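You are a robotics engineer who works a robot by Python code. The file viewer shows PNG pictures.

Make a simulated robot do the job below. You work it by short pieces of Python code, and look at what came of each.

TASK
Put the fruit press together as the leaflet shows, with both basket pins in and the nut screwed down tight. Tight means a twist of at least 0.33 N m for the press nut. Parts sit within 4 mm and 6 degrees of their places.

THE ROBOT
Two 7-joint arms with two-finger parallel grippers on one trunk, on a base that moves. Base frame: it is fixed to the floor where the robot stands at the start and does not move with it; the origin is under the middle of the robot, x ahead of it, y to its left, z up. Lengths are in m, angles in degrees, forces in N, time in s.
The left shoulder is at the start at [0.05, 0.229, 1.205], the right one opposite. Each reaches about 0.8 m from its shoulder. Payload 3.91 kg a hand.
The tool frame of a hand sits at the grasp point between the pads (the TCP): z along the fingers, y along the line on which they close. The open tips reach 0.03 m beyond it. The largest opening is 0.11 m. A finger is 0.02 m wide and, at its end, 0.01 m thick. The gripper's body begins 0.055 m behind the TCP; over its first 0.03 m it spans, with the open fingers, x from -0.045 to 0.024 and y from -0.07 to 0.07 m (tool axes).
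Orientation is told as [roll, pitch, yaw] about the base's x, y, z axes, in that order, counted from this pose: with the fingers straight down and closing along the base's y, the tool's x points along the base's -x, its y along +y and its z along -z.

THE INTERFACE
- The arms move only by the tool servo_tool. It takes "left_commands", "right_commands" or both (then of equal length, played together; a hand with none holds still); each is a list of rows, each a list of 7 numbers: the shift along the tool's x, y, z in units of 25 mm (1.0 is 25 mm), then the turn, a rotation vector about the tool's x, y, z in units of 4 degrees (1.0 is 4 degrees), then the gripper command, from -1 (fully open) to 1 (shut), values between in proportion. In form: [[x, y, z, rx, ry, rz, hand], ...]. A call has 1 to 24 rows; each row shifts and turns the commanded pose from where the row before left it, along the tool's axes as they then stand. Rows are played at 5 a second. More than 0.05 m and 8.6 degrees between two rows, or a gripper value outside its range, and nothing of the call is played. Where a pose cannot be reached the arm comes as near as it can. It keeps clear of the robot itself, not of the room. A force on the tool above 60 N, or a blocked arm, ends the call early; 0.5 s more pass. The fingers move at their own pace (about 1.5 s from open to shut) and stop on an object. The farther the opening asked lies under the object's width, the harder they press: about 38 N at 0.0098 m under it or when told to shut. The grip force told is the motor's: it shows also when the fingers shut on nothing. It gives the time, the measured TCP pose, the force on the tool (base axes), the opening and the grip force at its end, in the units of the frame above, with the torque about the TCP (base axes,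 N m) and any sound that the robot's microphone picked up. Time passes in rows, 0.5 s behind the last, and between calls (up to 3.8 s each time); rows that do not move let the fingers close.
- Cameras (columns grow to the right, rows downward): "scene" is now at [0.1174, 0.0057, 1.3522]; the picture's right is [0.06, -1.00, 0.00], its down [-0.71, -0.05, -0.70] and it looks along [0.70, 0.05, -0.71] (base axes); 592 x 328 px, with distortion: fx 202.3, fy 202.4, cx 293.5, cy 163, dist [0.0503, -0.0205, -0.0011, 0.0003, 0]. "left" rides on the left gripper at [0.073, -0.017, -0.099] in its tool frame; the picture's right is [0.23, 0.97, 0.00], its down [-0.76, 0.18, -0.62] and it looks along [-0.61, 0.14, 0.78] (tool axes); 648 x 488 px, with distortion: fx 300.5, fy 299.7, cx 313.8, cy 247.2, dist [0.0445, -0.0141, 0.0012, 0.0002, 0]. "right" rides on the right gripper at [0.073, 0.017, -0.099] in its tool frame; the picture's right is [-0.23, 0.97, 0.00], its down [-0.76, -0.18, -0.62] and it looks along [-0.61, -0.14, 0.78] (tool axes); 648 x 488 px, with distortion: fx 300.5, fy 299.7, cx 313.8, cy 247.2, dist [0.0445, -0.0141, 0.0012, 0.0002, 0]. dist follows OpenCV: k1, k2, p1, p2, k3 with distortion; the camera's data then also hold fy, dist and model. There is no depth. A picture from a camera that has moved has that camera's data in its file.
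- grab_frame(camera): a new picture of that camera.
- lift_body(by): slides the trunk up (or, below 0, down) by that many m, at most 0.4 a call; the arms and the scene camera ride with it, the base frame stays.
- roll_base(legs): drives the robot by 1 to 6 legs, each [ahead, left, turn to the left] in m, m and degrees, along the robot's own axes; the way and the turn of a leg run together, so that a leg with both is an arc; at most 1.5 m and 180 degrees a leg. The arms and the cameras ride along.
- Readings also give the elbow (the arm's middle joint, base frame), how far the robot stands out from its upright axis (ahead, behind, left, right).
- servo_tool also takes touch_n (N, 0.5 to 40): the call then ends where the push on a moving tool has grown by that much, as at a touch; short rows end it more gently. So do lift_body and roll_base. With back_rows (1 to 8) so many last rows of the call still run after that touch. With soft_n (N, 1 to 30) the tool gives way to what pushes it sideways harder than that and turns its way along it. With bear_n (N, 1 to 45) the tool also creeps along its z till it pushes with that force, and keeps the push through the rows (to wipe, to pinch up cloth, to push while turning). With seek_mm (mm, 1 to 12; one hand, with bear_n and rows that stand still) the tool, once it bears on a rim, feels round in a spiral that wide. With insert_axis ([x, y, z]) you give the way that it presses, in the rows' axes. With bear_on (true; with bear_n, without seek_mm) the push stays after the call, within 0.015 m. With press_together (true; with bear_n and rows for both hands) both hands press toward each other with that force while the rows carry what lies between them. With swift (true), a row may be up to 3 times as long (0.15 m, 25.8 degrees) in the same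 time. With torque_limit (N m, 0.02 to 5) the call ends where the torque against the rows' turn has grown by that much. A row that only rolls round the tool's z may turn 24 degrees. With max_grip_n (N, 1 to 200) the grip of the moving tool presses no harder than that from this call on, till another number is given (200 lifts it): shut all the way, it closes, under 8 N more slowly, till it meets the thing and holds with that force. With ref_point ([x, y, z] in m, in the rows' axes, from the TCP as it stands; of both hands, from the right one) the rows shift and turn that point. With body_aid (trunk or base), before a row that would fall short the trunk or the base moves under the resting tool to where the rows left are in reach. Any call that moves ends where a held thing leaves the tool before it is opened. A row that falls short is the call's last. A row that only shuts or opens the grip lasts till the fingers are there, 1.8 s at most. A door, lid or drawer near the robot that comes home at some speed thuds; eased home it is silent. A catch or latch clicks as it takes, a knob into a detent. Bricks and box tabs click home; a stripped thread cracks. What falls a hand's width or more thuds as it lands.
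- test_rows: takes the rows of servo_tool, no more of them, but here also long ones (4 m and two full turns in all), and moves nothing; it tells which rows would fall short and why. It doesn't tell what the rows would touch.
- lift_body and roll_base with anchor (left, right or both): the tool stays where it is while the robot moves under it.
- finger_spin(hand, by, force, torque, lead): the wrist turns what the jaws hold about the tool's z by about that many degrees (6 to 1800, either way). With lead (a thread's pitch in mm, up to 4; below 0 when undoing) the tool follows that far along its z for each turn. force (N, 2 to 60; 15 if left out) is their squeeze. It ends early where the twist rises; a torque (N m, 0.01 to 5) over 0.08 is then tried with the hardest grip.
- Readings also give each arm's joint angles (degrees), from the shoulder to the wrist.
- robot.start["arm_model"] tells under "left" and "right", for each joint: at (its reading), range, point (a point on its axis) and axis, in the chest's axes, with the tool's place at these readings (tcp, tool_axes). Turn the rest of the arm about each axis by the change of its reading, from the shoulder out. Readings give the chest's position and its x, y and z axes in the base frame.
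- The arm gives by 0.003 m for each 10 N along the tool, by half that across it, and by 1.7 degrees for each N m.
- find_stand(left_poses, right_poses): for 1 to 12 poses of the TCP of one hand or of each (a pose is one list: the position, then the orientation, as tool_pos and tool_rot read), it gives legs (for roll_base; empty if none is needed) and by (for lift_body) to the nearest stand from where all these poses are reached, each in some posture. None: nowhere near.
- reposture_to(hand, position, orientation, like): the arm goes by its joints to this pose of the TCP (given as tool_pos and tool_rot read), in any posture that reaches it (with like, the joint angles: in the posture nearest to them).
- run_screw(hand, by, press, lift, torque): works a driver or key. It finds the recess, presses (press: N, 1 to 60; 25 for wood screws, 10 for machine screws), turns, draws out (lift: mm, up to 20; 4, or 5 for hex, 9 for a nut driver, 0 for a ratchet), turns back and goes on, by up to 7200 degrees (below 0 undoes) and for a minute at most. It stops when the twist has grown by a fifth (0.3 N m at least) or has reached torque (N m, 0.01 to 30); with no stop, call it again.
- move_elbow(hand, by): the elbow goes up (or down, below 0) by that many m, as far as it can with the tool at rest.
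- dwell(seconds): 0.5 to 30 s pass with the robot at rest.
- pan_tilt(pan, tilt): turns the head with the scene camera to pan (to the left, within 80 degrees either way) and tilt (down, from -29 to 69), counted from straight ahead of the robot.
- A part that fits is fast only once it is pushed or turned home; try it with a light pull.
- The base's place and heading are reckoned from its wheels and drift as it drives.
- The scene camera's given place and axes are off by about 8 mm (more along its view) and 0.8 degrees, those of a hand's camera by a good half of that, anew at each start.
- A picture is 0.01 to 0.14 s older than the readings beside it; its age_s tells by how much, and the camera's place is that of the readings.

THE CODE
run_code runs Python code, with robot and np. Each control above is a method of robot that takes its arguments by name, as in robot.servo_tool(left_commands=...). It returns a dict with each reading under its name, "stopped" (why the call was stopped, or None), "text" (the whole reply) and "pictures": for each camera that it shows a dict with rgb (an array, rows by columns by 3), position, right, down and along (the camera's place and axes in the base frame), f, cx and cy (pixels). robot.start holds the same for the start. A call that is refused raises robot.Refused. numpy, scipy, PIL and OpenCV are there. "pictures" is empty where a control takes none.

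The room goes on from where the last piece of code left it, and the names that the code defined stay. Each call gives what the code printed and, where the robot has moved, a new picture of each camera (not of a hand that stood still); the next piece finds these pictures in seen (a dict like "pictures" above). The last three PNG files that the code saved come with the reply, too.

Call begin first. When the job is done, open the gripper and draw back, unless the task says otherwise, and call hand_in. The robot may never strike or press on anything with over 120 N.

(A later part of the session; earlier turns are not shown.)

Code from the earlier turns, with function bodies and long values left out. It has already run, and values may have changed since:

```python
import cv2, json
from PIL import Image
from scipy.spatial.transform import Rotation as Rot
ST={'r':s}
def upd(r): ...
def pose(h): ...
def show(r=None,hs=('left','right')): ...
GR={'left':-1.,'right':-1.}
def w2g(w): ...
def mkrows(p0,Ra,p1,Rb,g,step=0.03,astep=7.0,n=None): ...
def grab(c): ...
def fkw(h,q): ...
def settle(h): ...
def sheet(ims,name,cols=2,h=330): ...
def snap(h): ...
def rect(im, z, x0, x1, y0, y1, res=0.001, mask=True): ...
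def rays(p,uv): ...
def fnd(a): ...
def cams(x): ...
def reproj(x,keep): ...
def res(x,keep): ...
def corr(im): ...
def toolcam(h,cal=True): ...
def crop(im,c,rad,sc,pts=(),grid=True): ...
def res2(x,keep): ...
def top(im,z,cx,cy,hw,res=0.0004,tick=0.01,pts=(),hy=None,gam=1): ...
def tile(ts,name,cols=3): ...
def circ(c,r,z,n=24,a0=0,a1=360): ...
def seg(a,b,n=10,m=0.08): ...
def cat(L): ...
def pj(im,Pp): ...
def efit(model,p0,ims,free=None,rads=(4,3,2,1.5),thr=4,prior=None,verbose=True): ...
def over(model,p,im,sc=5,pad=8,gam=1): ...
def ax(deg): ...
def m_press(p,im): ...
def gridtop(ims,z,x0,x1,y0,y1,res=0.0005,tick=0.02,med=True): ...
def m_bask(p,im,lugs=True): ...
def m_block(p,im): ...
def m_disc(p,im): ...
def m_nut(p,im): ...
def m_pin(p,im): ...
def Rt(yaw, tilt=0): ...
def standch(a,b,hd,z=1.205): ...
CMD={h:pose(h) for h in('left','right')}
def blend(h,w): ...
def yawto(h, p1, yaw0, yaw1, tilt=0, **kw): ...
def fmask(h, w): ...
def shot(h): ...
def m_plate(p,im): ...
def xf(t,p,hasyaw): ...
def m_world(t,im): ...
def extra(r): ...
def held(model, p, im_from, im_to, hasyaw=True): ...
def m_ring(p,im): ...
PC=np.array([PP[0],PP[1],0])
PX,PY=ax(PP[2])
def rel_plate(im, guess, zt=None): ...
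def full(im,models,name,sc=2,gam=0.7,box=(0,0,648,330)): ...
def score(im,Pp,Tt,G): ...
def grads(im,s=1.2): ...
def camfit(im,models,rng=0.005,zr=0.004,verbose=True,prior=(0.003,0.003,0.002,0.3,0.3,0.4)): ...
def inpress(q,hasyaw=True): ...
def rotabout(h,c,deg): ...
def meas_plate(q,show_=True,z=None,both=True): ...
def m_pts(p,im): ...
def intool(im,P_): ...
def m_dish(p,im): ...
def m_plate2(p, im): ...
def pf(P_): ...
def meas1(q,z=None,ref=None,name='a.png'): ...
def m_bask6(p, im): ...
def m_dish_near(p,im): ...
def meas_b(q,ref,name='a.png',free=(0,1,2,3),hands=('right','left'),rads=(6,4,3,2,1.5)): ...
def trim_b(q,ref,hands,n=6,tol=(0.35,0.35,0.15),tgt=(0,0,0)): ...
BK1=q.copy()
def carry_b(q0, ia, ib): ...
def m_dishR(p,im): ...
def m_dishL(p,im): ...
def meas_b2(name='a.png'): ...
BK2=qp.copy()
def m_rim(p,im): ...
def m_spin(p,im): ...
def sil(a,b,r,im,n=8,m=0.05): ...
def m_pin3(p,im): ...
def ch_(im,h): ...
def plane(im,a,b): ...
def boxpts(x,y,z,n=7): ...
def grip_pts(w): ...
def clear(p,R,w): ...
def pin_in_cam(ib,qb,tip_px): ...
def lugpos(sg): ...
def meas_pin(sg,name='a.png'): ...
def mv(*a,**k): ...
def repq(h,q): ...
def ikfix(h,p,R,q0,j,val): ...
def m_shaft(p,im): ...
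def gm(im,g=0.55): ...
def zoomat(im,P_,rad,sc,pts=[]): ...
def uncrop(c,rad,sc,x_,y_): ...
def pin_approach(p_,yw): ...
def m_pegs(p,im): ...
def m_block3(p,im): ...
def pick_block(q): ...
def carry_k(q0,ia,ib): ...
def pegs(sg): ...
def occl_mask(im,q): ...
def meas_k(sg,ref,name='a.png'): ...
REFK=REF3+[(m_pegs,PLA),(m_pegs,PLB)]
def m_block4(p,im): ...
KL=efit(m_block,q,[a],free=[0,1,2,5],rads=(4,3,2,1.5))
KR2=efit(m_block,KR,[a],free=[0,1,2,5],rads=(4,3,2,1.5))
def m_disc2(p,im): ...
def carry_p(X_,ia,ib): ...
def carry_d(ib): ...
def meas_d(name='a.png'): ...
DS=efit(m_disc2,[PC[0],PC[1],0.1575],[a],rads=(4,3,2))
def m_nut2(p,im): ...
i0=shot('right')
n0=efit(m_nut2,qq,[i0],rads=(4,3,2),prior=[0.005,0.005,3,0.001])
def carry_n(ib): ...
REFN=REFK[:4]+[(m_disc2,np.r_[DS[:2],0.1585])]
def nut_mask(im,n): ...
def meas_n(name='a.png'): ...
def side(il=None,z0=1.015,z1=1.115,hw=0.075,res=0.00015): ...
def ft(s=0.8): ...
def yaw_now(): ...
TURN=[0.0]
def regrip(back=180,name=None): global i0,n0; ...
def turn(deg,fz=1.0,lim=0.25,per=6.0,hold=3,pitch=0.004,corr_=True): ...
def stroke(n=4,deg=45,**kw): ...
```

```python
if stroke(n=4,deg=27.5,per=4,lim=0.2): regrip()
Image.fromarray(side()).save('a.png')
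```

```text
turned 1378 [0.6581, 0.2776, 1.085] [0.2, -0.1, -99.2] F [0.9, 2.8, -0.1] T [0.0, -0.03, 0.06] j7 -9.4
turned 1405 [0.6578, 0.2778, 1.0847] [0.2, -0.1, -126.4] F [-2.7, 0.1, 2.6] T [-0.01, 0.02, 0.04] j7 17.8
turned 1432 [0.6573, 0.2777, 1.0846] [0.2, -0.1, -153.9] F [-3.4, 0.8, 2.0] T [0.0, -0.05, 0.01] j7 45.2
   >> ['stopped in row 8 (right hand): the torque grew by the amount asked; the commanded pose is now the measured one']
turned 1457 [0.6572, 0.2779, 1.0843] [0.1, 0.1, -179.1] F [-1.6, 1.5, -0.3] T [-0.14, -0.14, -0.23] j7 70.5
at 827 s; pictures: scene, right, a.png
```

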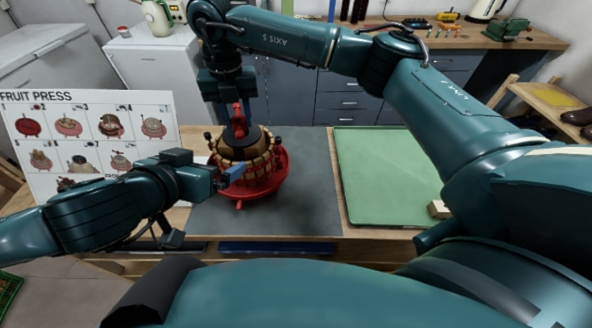

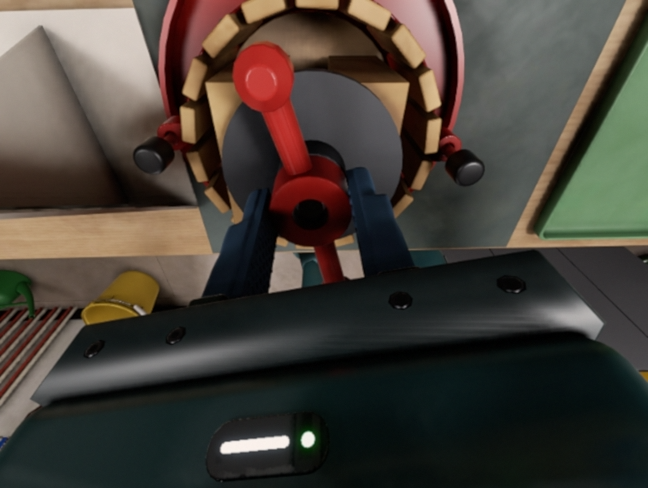

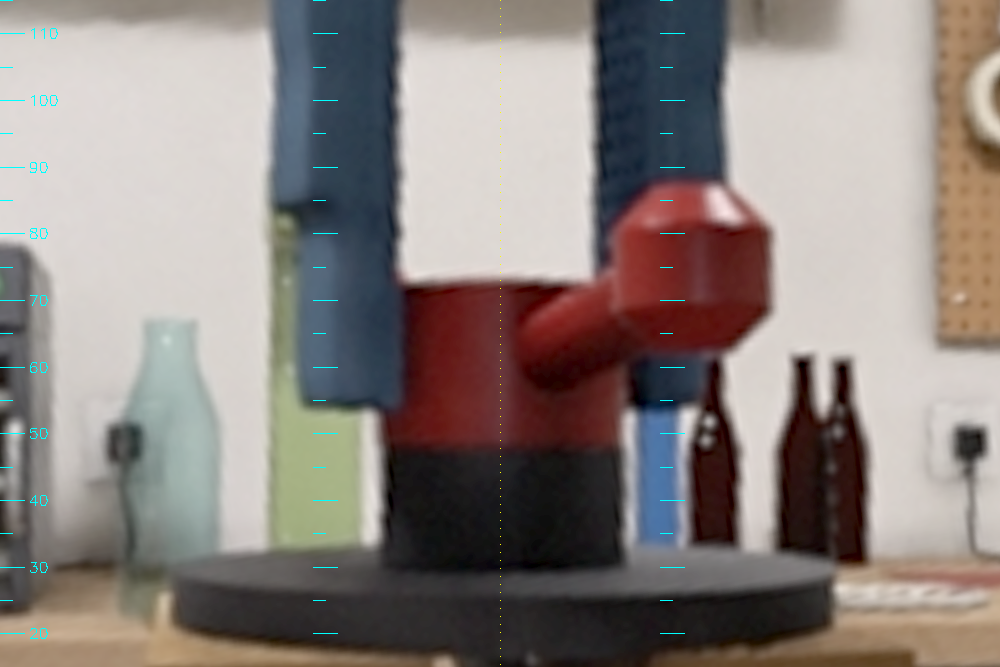

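```python
print(ft(1.0),yaw_now())
def nudge(deg,hold=5):
    p0,Ra=CMD['right'];Rb=Rot.from_euler('z',-deg,degrees=True).as_matrix()@Ra
    rows=mkrows(p0,Ra,p0,Rb,GR['right'],0.02,0.5)+[[0,0,0,0,0,0,GR['right']]]*hold
    r=upd(robot.servo_tool(right_commands=rows));CMD['right']=(p0,Rb)
    print('cmd %.1f'%(np.degrees(np.arctan2(Rb[1,1],Rb[0,1]))-90),'meas',r['right_tool_rot'],'F',r['right_force'],'T',r['right_wrist_torque'],'j7',r['right_joint angles'][6],extra(r))
    return r
IT0=shot('right');IL0=shot('left')
for k in range(8):
    r=nudge(0.5)
    if r['right_wrist_torque'][2]>0.36 or r['stopped']:break
```

```text
(array([0., 0., 0.]), array([ 0.  ,  0.03, -0.14])) -178.8
cmd -179.6 meas [0.1, 0.1, -178.8] F [0.5, 0.3, 0.9] T [0.0, -0.13, 0.2] j7 70.3 []
cmd -180.1 meas [0.1, 0.1, -179.4] F [1.6, 2.0, -0.7] T [0.0, 0.07, 0.27] j7 70.9 []
cmd -180.6 meas [0.1, 0.1, -179.5] F [-2.2, 0.6, 0.8] T [0.03, -0.02, 0.27] j7 70.9 []
cmd -181.1 meas [0.3, 0.1, -180.0] F [-3.1, 1.7, -0.2] T [0.01, 0.08, 0.32] j7 71.4 []
cmd -181.6 meas [0.2, -0.1, 179.4] F [-3.9, 0.7, 0.3] T [0.05, 0.01, 0.23] j7 71.9 []
cmd -182.1 meas [0.2, 0.0, 178.9] F [-4.0, 0.4, 0.4] T [0.06, -0.01, 0.26] j7 72.4 []
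cmd -182.6 meas [0.2, -0.1, 178.5] F [-3.0, -1.6, 1.0] T [0.09, 0.05, 0.31] j7 72.9 []
cmd -183.1 meas [0.2, -0.1, 177.9] F [-3.3, -0.2, 0.8] T [0.03, 0.06, 0.3] j7 73.3 []
at 839 s; pictures: scene, right
```

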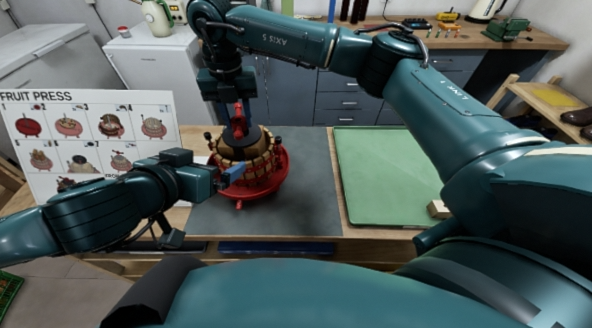

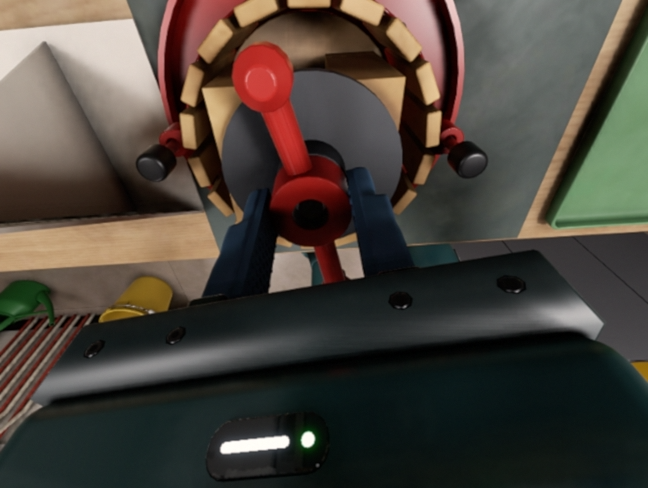

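```python
for k in range(6):
    r=nudge(2,hold=6)
    if r['right_wrist_torque'][2]>0.45 or r['stopped']:break
e,a=meas_n('b.png')
IL1=shot('left')
tile([side(IL0,0.97,1.10,0.11,0.0003),side(IL1,0.97,1.10,0.11,0.0003)],'a.png',1)
```

```text
cmd -185.1 meas [0.2, -0.2, 175.9] F [0.7, -0.6, 1.3] T [-0.19, 0.07, 0.33] j7 75.4 []
cmd -187.1 meas [0.1, 0.1, 174.1] F [-2.4, 0.5, 3.2] T [0.06, 0.09, 0.35] j7 77.3 []
cmd -189.1 meas [0.1, 0.1, 171.9] F [-0.8, 0.3, 0.3] T [0.0, -0.03, 0.38] j7 79.5 []
cmd -191.1 meas [-0.1, 0.1, 169.8] F [-0.7, -1.3, -0.9] T [-0.02, 0.0, 0.27] j7 81.7 []
cmd -193.1 meas [0.2, -0.1, 167.7] F [-1.3, -0.2, -0.1] T [0.0, 0.09, 0.21] j7 83.5 []
cmd -195.1 meas [0.0, -0.2, 165.5] F [0.1, -0.5, 0.8] T [0.21, -0.09, 0.2] j7 85.7 []
nut bottom - spindle top [  0.2   0.5 -18. ] hub top [0.1 0.5] corr [-0.2 -0.6  0.6] [-0.14 -0.17  0.01]
at 851 s; pictures: scene, right, b.png, a.png
```

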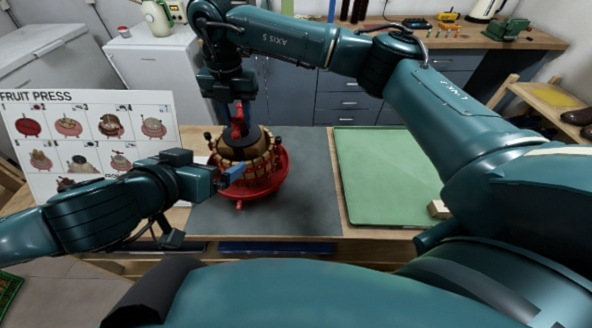

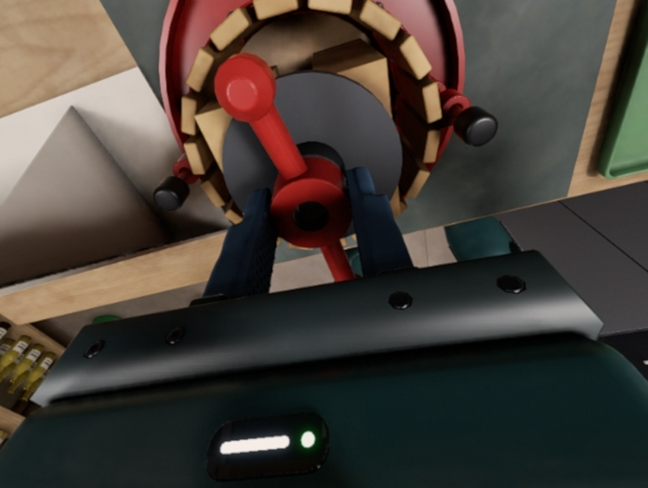

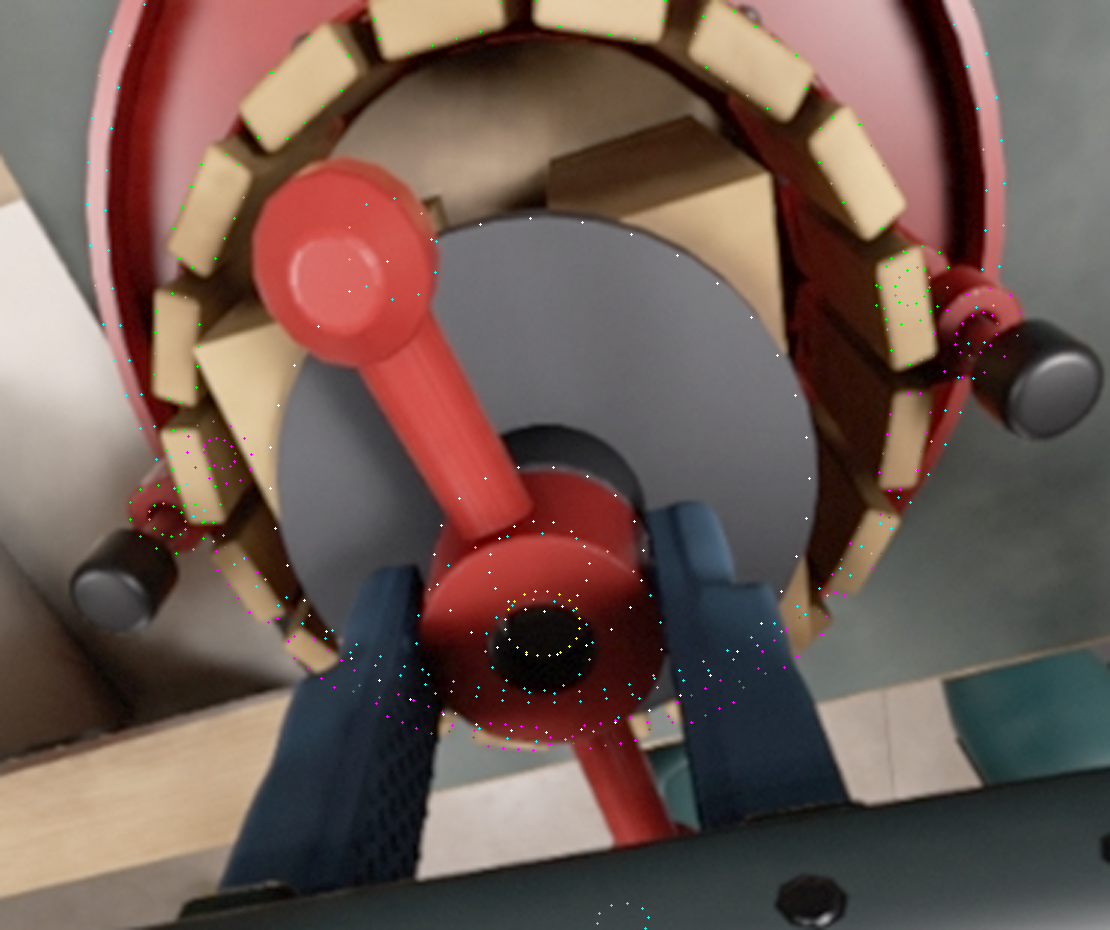

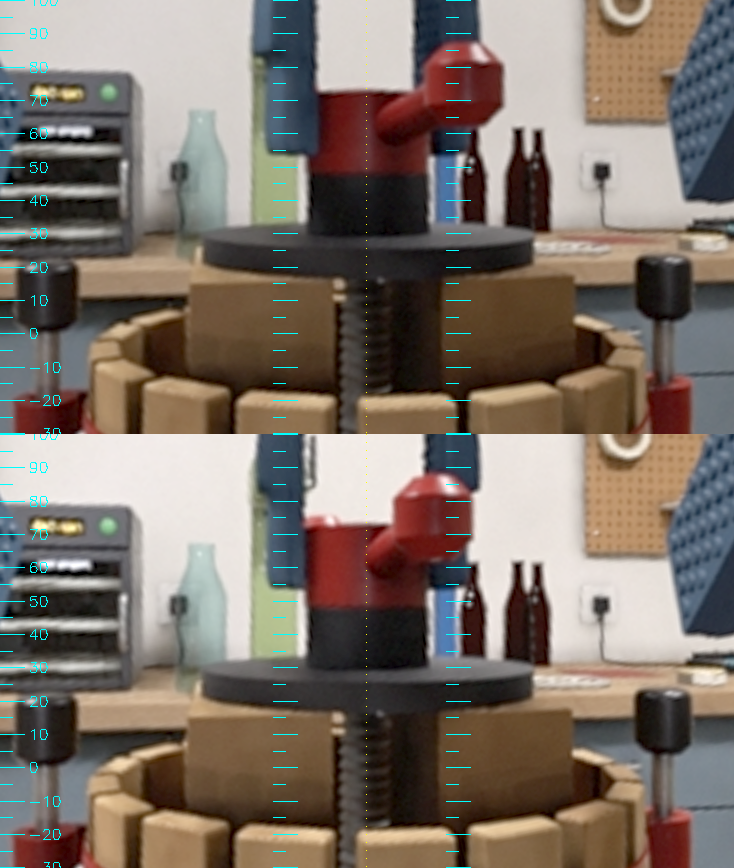

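```python
r=nudge(-0.5,hold=2)
im=shot('right');n,_=carry_n(im);n[2]+=8;n=efit(m_nut2,n,[im],rads=(6,4,3,2),prior=[0.003,0.003,5,0.001]);rel=(n[2]-yaw_now()+90)%180-90;print('nut lags by',rel)
NY0=n[2]
mv('right',g=w2g(0.047),hold=4,quiet=True,w=0)
p0,Ra=CMD['right'];Q=Rot.from_euler('z',-(41-rel),degrees=True).as_matrix()
r=mv('right',p0,Q@Ra,astep=3,hold=2,torque_limit=0.15,w=0)
r=mv('right',g=w2g(0.022),hold=6,w=0)
i0=shot('right');n0=efit(m_nut2,n,[i0],rads=(5,3,2),prior=[0.003,0.003,3,0.001]);print('rel',(n0[2]-yaw_now()+90)%180-90,intool(i0,[n0[0],n0[1],0.8869+n0[3]]))
full(i0,[(m_nut2,n0)],'b.png',3,box=(130,0,500,310))
```

```text
cmd -194.6 meas [0.0, -0.2, 165.5] F [-1.8, -1.5, 1.8] T [0.19, -0.11, 0.1] j7 85.6 []
fit [  0.6573   0.2791 175.1309   0.1829] n 44 med 0.27
nut lags by 9.630867304640816
t 856.1 stopped: None
  right [0.6575, 0.279, 1.0836] [-0.1, -0.1, 134.5] F [0.9, 0.6, -0.7] T [0.03, 0.01, 0.01] w 0.0472 g 0.1 J [89.5, 21.7, -79.2, 78.8, -92.5, 100.2, 116.7]
t 858.1 stopped: None
  right [0.6576, 0.2791, 1.0836] [-0.1, -0.1, 134.8] F [1.4, 0.6, -0.8] T [0.07, 0.21, 0.09] w 0.0375 g 37.8 J [89.5, 21.7, -79.2, 78.8, -92.5, 100.2, 116.5]
fit [  0.6571   0.2784 175.572    0.184 ] n 41 med 0.18
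rel 40.771954692412294 [0.0004 0.0002 0.0128]
at 858 s; pictures: scene, right, b.png
```

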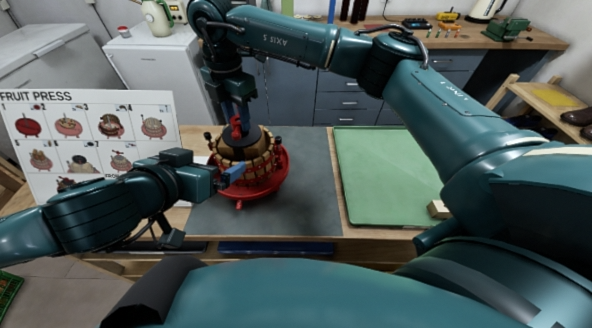

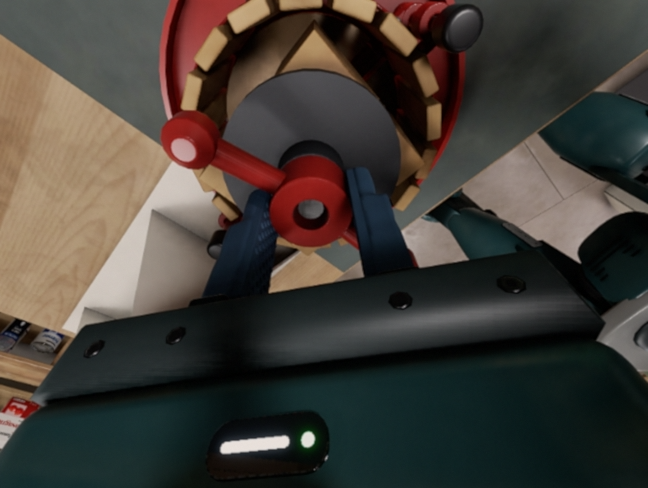

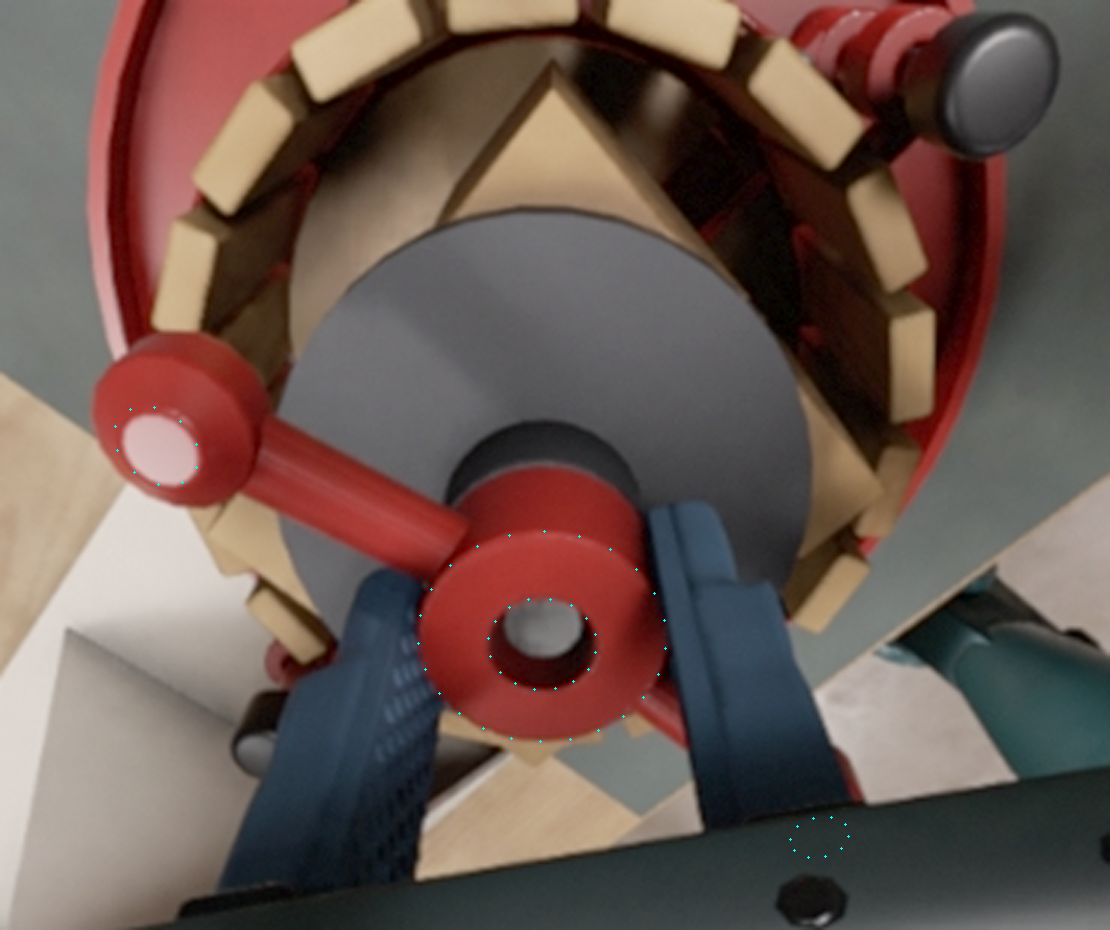

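```python
nn=n0.copy();LOG=[]
for k in range(14):
    r=nudge(1.5,hold=6)
    im=shot('right');nn[:2]=carry_n(im)[0][:2];nn=efit(m_nut2,nn,[im],rads=(4,3,2),prior=[0.003,0.003,3,0.001],verbose=False)
    print('     nut yaw %.1f rel %.1f w'%(nn[2],(nn[2]-yaw_now()+90)%180-90),r['right_width']);LOG.append((nn[2],r['right_wrist_torque'][2]))
    if r['right_wrist_torque'][2]>0.47 or r['stopped'] or np.abs(r['right_force']).max()>12:break
e,a=meas_n(None);full(a,REFN+[(m_nut2,nn)],'b.png',3,box=(130,0,500,310))
IL1=shot('left')
tile([side(IL0,0.97,1.10,0.11,0.0003),side(IL1,0.97,1.10,0.11,0.0003)],'a.png',1)
```

```text
cmd -227.5 meas [-0.1, 0.0, 133.7] F [3.9, -0.7, 2.5] T [0.08, 0.16, 0.43] j7 117.6 []
     nut yaw 174.8 rel 41.1 w 0.0375
cmd -229.0 meas [0.0, 0.1, 132.3] F [2.5, -0.4, 3.2] T [-0.15, 0.02, 0.44] j7 119.1 []
     nut yaw 174.6 rel 42.3 w 0.0375
cmd -230.5 meas [-0.2, 0.1, 130.6] F [1.3, 1.5, 1.4] T [0.17, -0.22, 0.42] j7 120.8 []
     nut yaw 172.8 rel 42.2 w 0.0375
cmd -232.0 meas [-0.3, 0.2, 129.4] F [0.2, -0.1, 0.4] T [0.16, -0.29, 0.33] j7 122.1 []
     nut yaw 172.1 rel 42.7 w 0.0375
cmd -233.5 meas [-0.1, 0.3, 127.9] F [2.9, 0.6, 0.5] T [-0.16, 0.05, 0.47] j7 123.7 []
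     nut yaw 171.7 rel 43.8 w 0.0375
cmd -235.0 meas [-0.1, 0.2, 126.4] F [2.8, 1.0, 3.1] T [0.0, 0.16, 0.53] j7 125.1 []
     nut yaw 171.5 rel 45.1 w 0.0376
nut bottom - spindle top [ -0.4  -0.1 -16.6] hub top [-0.5 -0. ] corr [ 0.3 -1.1  1.1] [-0.01 -0.05 -0.14]
at 870 s; pictures: scene, right, b.png, a.png
```

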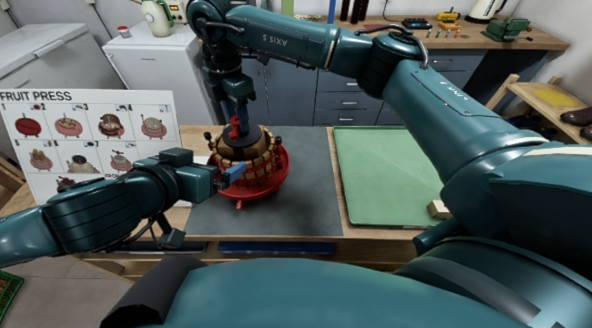

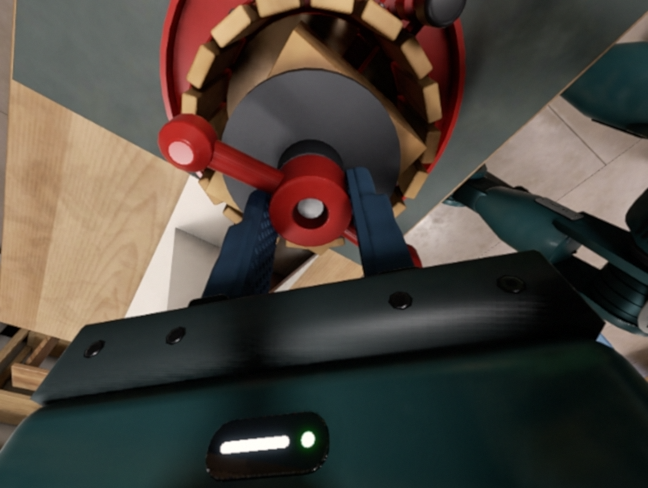

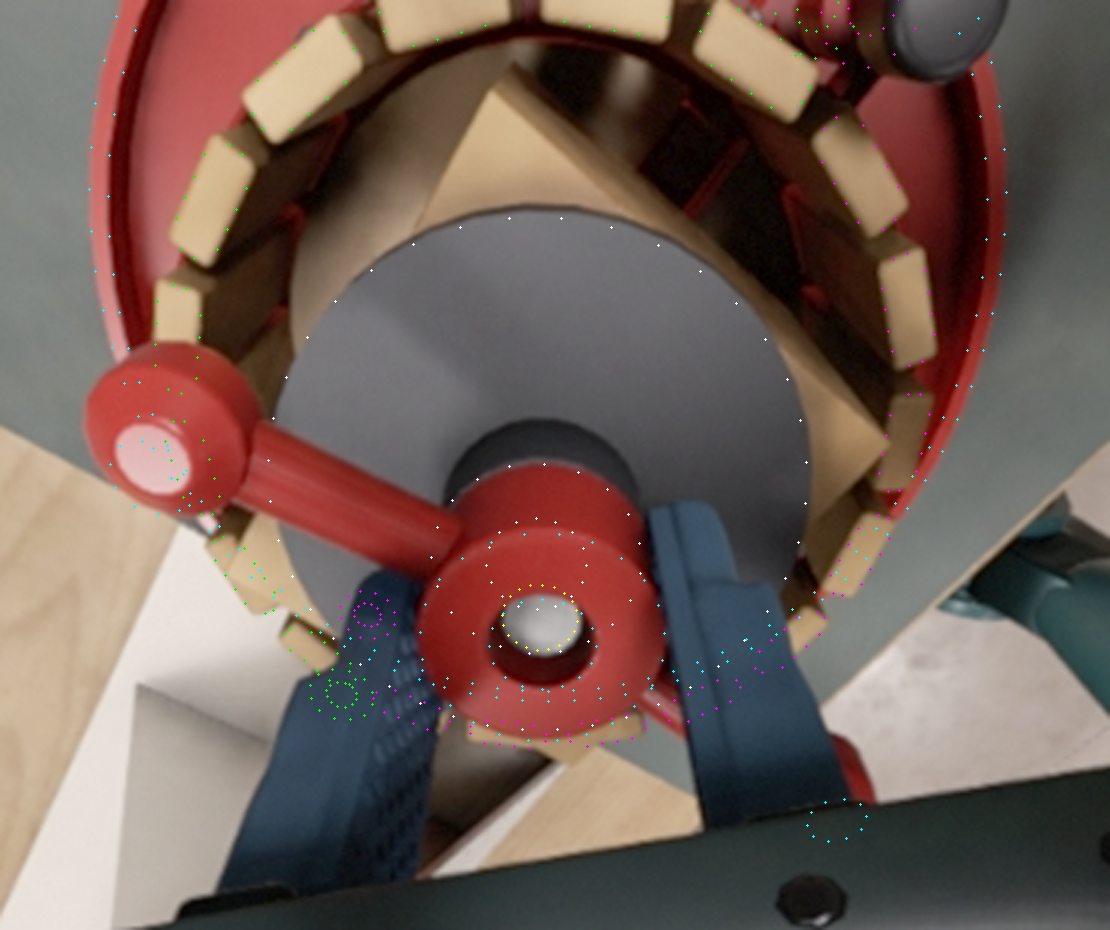

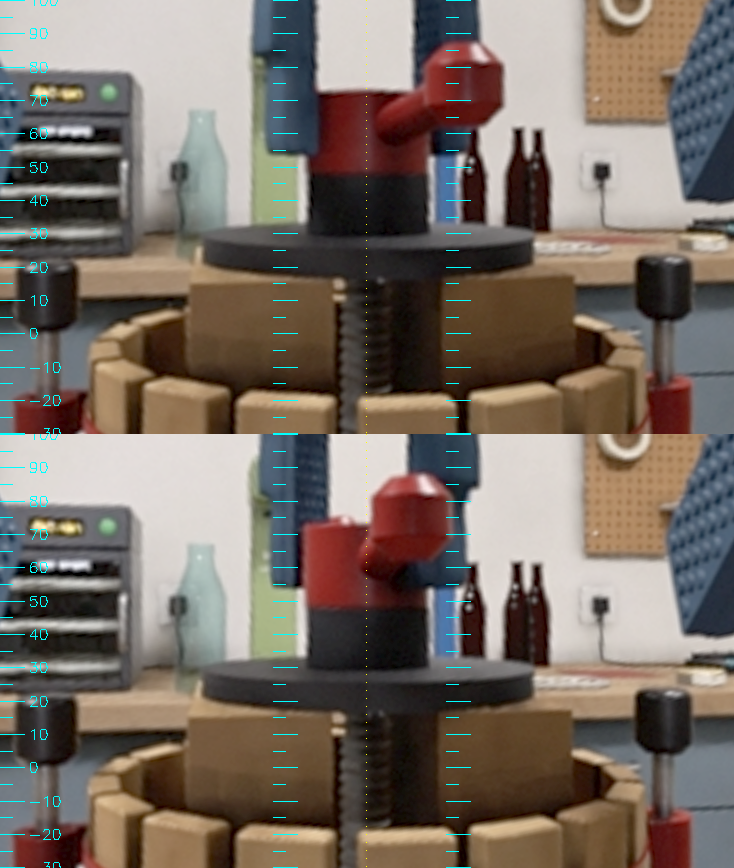

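```python
for k in range(2): print(ft(1.5),extra(ST['r']))
r=nudge(-0.6,hold=4)
r=mv('right',g=w2g(0.056),hold=5,w=0)
r=mv('right',d=[0,0,0.04],step=0.006,hold=2,touch_n=4,w=0)
im=shot('right');nn=efit(m_nut2,nn,[im],rads=(5,3,2),prior=[0.003,0.003,3,0.001])
IL2=shot('left')
tile([side(IL1,0.97,1.10,0.11,0.0003),side(IL2,0.97,1.10,0.11,0.0003)],'a.png',1)
```

```text
(array([2.2, 2.3, 0.7]), array([ 0.12, -0.05,  0.46])) []
(array([1.6, 2.9, 0.3]), array([-0.16,  0.13,  0.36])) []
cmd -234.4 meas [-0.1, 0.1, 126.2] F [1.7, 2.3, 2.2] T [0.2, 0.08, 0.15] j7 125.2 []
t 876.1 stopped: None
  right [0.6571, 0.2785, 1.0835] [-0.1, 0.1, 126.2] F [0.6, 0.7, -0.2] T [0.0, -0.01, 0.02] w 0.0564 g 0.1 J [89.4, 21.8, -79.2, 79.2, -92.7, 100.3, 125.2]
t 878.3 stopped: None
  right [0.6557, 0.2777, 1.1238] [-0.2, 0.1, 126.2] F [-0.8, -0.7, 0.3] T [0.0, -0.01, -0.03] w 0.0564 g 0.1 J [96.0, 21.3, -81.1, 77.2, -87.1, 102.0, 124.7]
fit [  0.6567   0.2785 169.246    0.1839] n 54 med 0.14
at 878 s; pictures: scene, right, a.png
```

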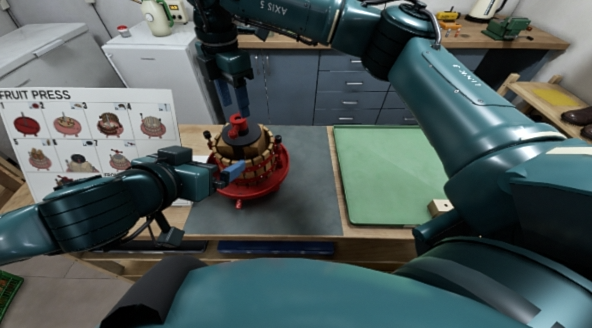

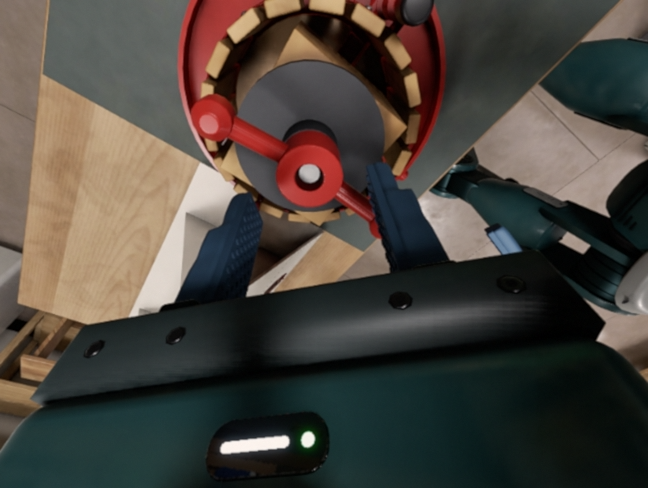

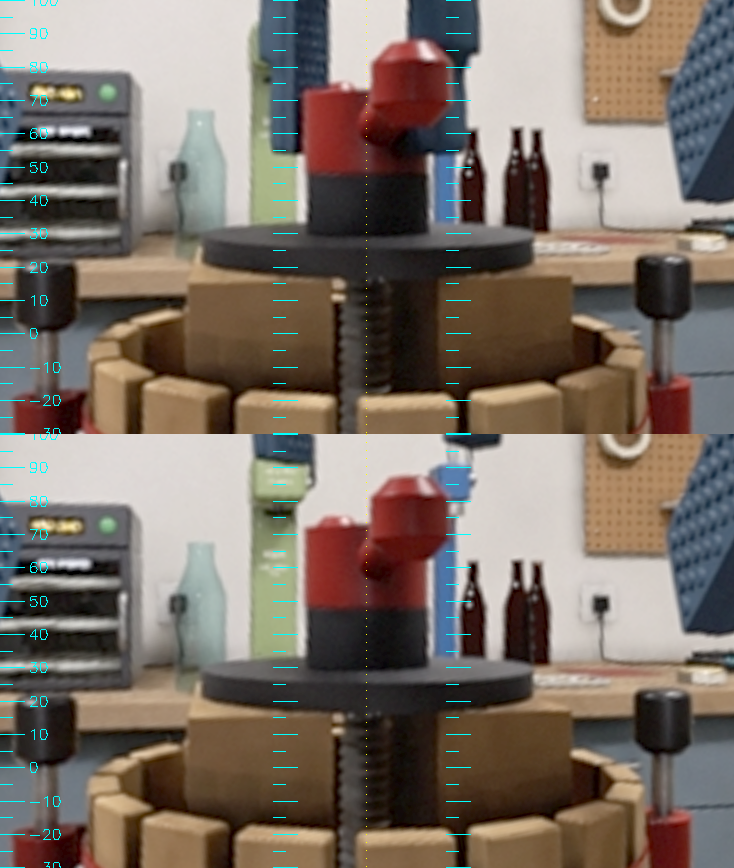

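```python
r=mv('right',d=[0,0,0.03],g=-1,step=0.015,quiet=True)
FV=[]
y=yaw_now()-360
for yw_ in(-195,-105,-15):
    R_=Rt(yw_);p_=np.r_[PC[:2],1.16]+0.02*R_[:,0]
    r=mv('right',p_,R_,step=0.015,hold=3,quiet=True)
    a=camfit(shot('right'),REFK[:4],rng=0.005,zr=0.004);FV.append(a)
def m_blockc(p,im):
    cx,cy,yaw,hl,hw,zt=p[:6];c=np.array([cx,cy,zt]);ex,ey=ax(yaw);s=np.sign((c-PC)@ey);L=[]
    for sg in(-1,1):
        L+=[seg(c+sg*hl*ex+s*hw*ey,c+sg*0.02*ex+s*hw*ey,8),seg(c+sg*hl*ex+s*hw*ey,c+sg*hl*ex-s*0.004*ey,8)]
    return cat(L)
def stackmask(a):
    o=nut_mask(a,nn);m=o['mask'];P_=np.vstack([circ(PC,0.0515,z,32)[0] for z in(1.020,1.029)])
    cv2.fillConvexPoly(m,cv2.convexHull(np.round(pj(a,P_)).astype(np.int32)),0);return o
FM=[stackmask(a) for a in FV]
KLf=efit(m_blockc,KL,FM,free=[0,1,2,5],rads=(4,3,2,1.5));KRf=efit(m_blockc,KR2,FM,free=[0,1,2,5],rads=(4,3,2,1.5));print('blocks',inpress(KLf),inpress(KRf))
DSf=efit(m_disc2,DS,[nut_mask(a,nn) for a in FV],rads=(4,3,2));print('disc',pf(np.r_[DSf[:2],0]),0.8704+DSf[2])
NF=efit(m_nut2,nn,FV,rads=(4,3,2));print('nut',pf(np.r_[NF[:2],0]),NF[2],0.8869+NF[3])
for B in(BK1,BK2):
    b=efit(m_bask6,B,FM,free=[0,1,2,3],rads=(3,2,1.5),verbose=False);print('basket',inpress(b),b[3])
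tile([full(a,[(m_blockc,KLf),(m_blockc,KRf),(m_nut2,NF)],None,2,box=(130,0,500,310)) for a in FV],'a.png',2)
```

```text
camera correction mm/deg [ 1.1727 -0.5066  0.3194  0.0086  0.0451 -0.0382]
camera correction mm/deg [-0.9027  0.7779  0.4797 -0.0541 -0.2676  0.0567]
camera correction mm/deg [-0.1944  1.3357 -0.1129 -0.0465 -0.0679 -0.0722]
fit [  0.6649   0.3105 -12.7517   0.0451   0.0181   1.0208] n 91 med 0.17
fit [  0.651    0.2489 -13.3429   0.045    0.0181   1.0205] n 65 med 0.22
blocks [-2.19 33.14  2.33] [  0.42 -29.95   1.74]
fit [0.6587 0.2774 0.1587] n 95 med 0.25
disc [ 0.41 -0.45] 1.029063619038456
fit [  0.6578   0.2781 169.0261   0.1839] n 175 med 0.3
nut [-0.68 -0.  ] 169.0260611373416 1.0707611651695788
basket [-0.16  0.2  -0.22] 0.0404625874073981
basket [ 0.09  0.02 -0.01] 0.040489376000412754
at 888 s; pictures: scene, right, a.png
```

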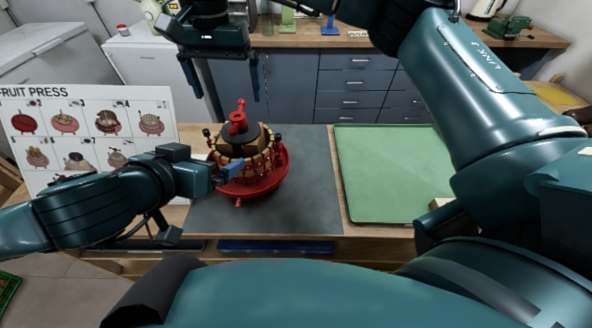

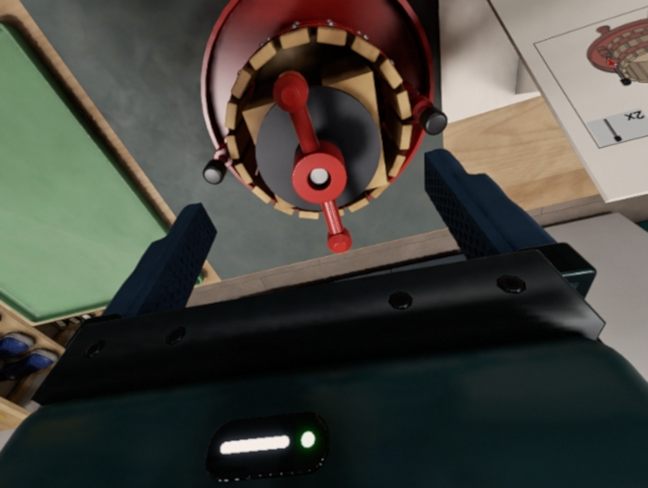

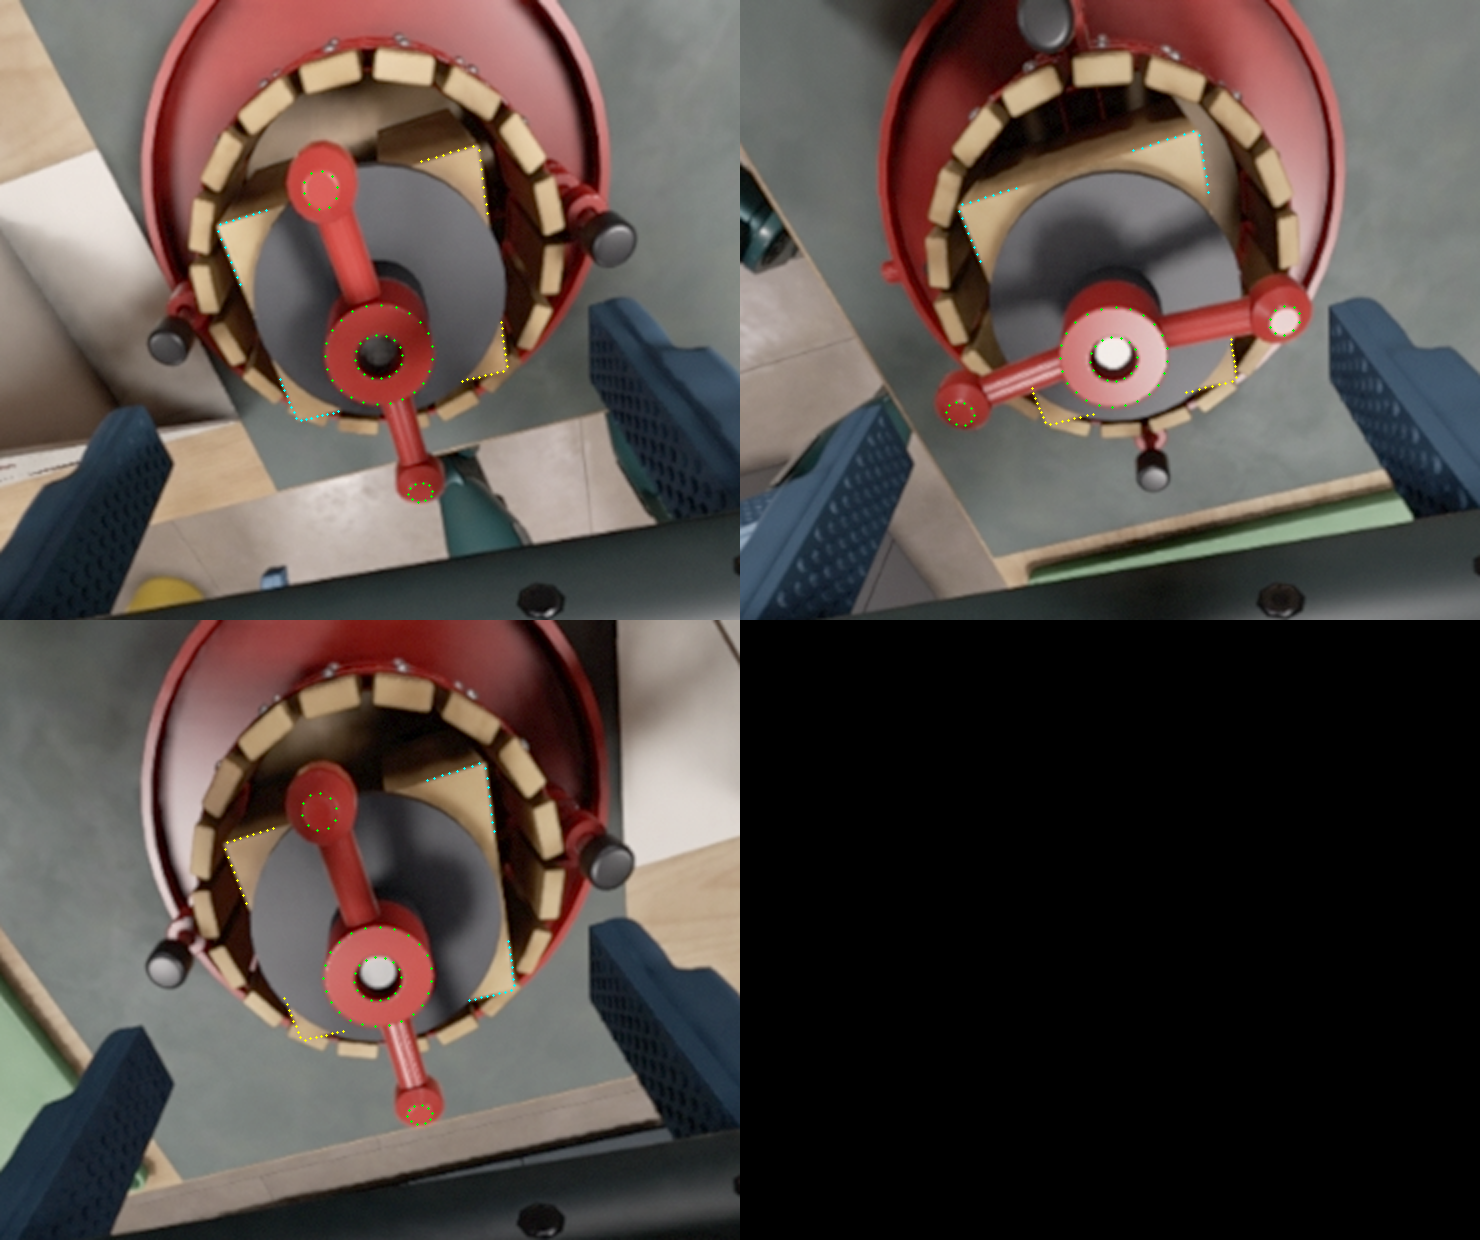

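```python
A0=shot('right');B0=shot('left')
upd(robot.dwell(seconds=30))
A1=shot('right');B1=shot('left')
for im in(A0,A1):
    a=camfit(im,REFK[:4],rng=0.004,zr=0.003,verbose=False);m=stackmask(a)
    print(inpress(efit(m_blockc,KLf,[m],free=[0,1,2],rads=(3,2,1.5),verbose=False)),inpress(efit(m_blockc,KRf,[m],free=[0,1,2],rads=(3,2,1.5),verbose=False)),efit(m_nut2,NF,[a],rads=(3,2),verbose=False))
def m_head(p,im): return circ(p[:2],0.0074,p[2],16)
for s in(-1,1):
    c_=PC+s*0.094*PY;h_=efit(m_head,[c_[0],c_[1],1.021],FV,rads=(4,3,2),verbose=False);print('pin head',pf(np.r_[h_[:2],0]),h_[2].round(4))
d_=np.abs(A0['rgb'].astype(int)-A1['rgb']).clip(0,63).astype('u1')*4
Image.fromarray(np.hstack([A1['rgb'][:300,130:500],d_[:300,130:500]])).resize((1480,600)).save('b.png')
Image.fromarray(side(B1,0.885,1.10,0.135,0.00025)).save('a.png')
```

```text
[-2.08 33.29  2.32] [  0.45 -29.68   2.13] [  0.6577   0.2784 169.1083   0.184 ]
[-2.06 33.27  2.33] [  0.48 -29.61   2.22] [  0.6578   0.2784 169.1664   0.1839]
pin head [ -0.43 -92.68] 1.0226
pin head [-0.37 93.48] 1.0213
at 918 s; pictures: scene, b.png, a.png
```

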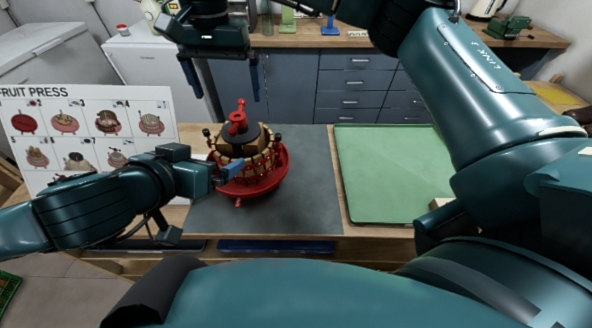

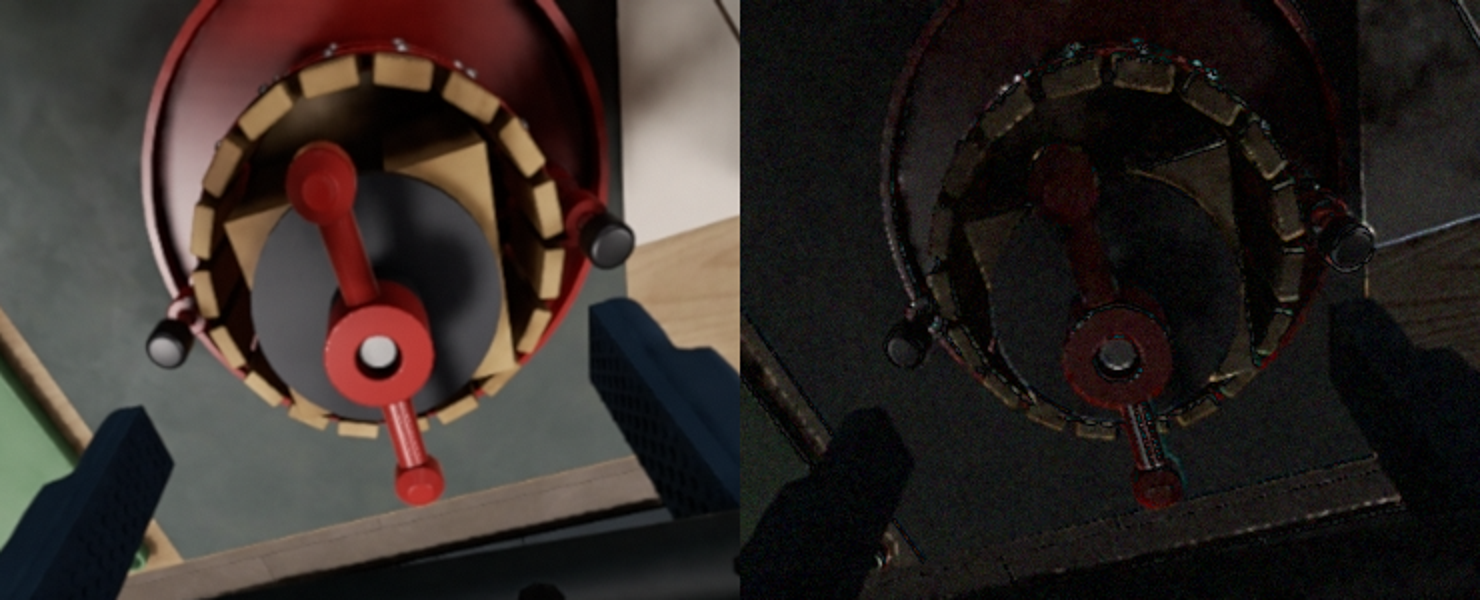

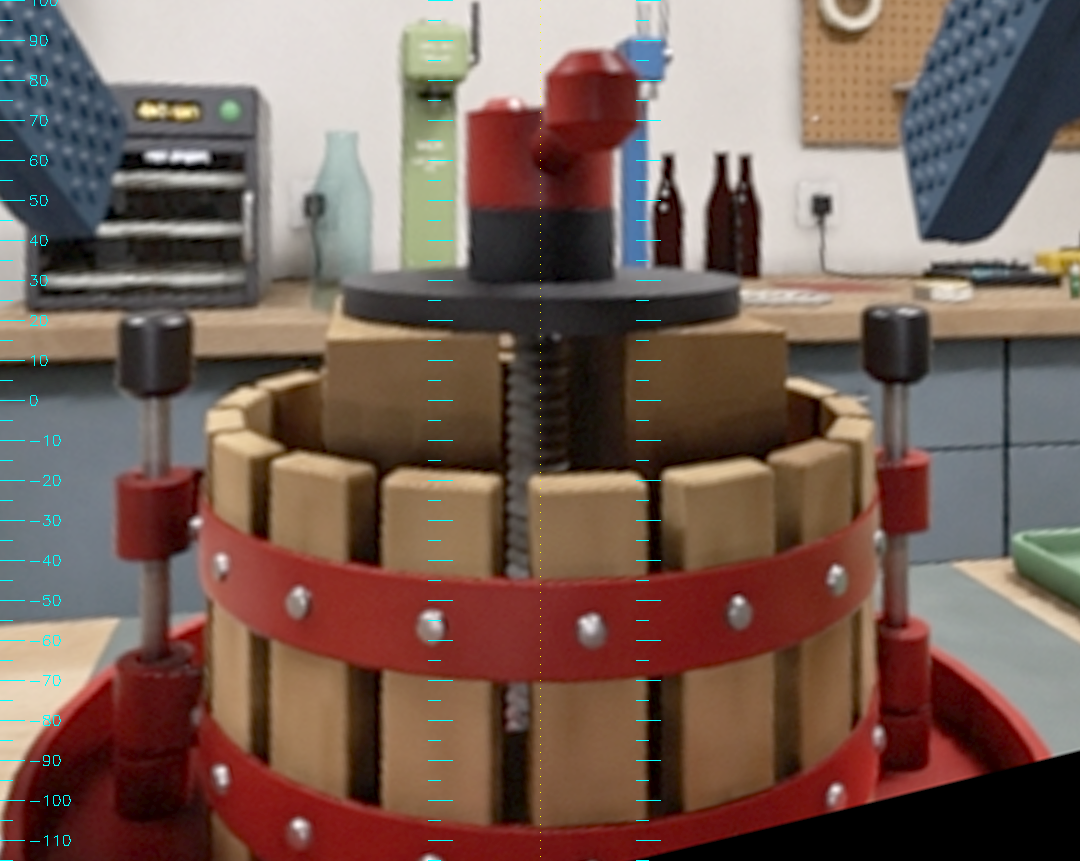

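```python
r=mv('left',[0.47,0.41,1.12],Rt(-24,45),step=0.015)
r=mv('left',[0.41,0.54,1.18],Rt(-10,15),step=0.02)
r=mv('right',[0.63,0.24,1.20],Rt(-20),step=0.015,quiet=True)
r=mv('right',[0.58,0.07,1.18],Rt(-40),step=0.02,hold=3)
show()
s_=robot.grab_frame(camera='scene')['pictures']['scene']['rgb']
Image.fromarray(s_[70:240,0:520]).resize((1560,510),Image.BICUBIC).save('a.png')
```

```text
t 919.7 stopped: None
  left [0.4694, 0.4087, 1.1213] [0.0, -44.9, -24.4] F [0.9, -0.5, 0.3] T [0.03, 0.0, -0.02] w 0.11 g 0.0 J [88.3, 53.0, -76.1, 142.9, -116.4, 70.8, -124.8]
t 921.8 stopped: None
  left [0.4106, 0.5408, 1.1806] [0.0, -14.9, -10.2] F [-0.2, -0.3, 0.2] T [0.01, -0.01, 0.0] w 0.11 g 0.0 J [103.1, 64.7, -69.5, 128.9, -74.7, 100.0, -137.4]
t 925.5 stopped: None
  right [0.5789, 0.0695, 1.1811] [0.2, -0.1, -40.0] F [0.1, -0.4, -0.2] T [-0.02, 0.0, -0.02] w 0.1099 g 0.0 J [117.0, 59.9, -92.2, 109.7, -69.8, 105.1, -73.3]
t 925.5 stopped: None
  left [0.4107, 0.5407, 1.1803] [0.0, -14.9, -10.2] F [-0.9, -0.2, 0.7] T [0.01, 0.01, -0.01] w 0.11 g 0.0 J [103.3, 64.6, -69.4, 128.7, -74.6, 100.2, -137.3]
  right [0.5789, 0.0695, 1.1811] [0.2, -0.1, -40.0] F [0.1, -0.4, -0.2] T [-0.02, 0.0, -0.02] w 0.1099 g 0.0 J [117.0, 59.9, -92.2, 109.7, -69.8, 105.1, -73.3]
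at 926 s; pictures: scene, right, left, a.png
```

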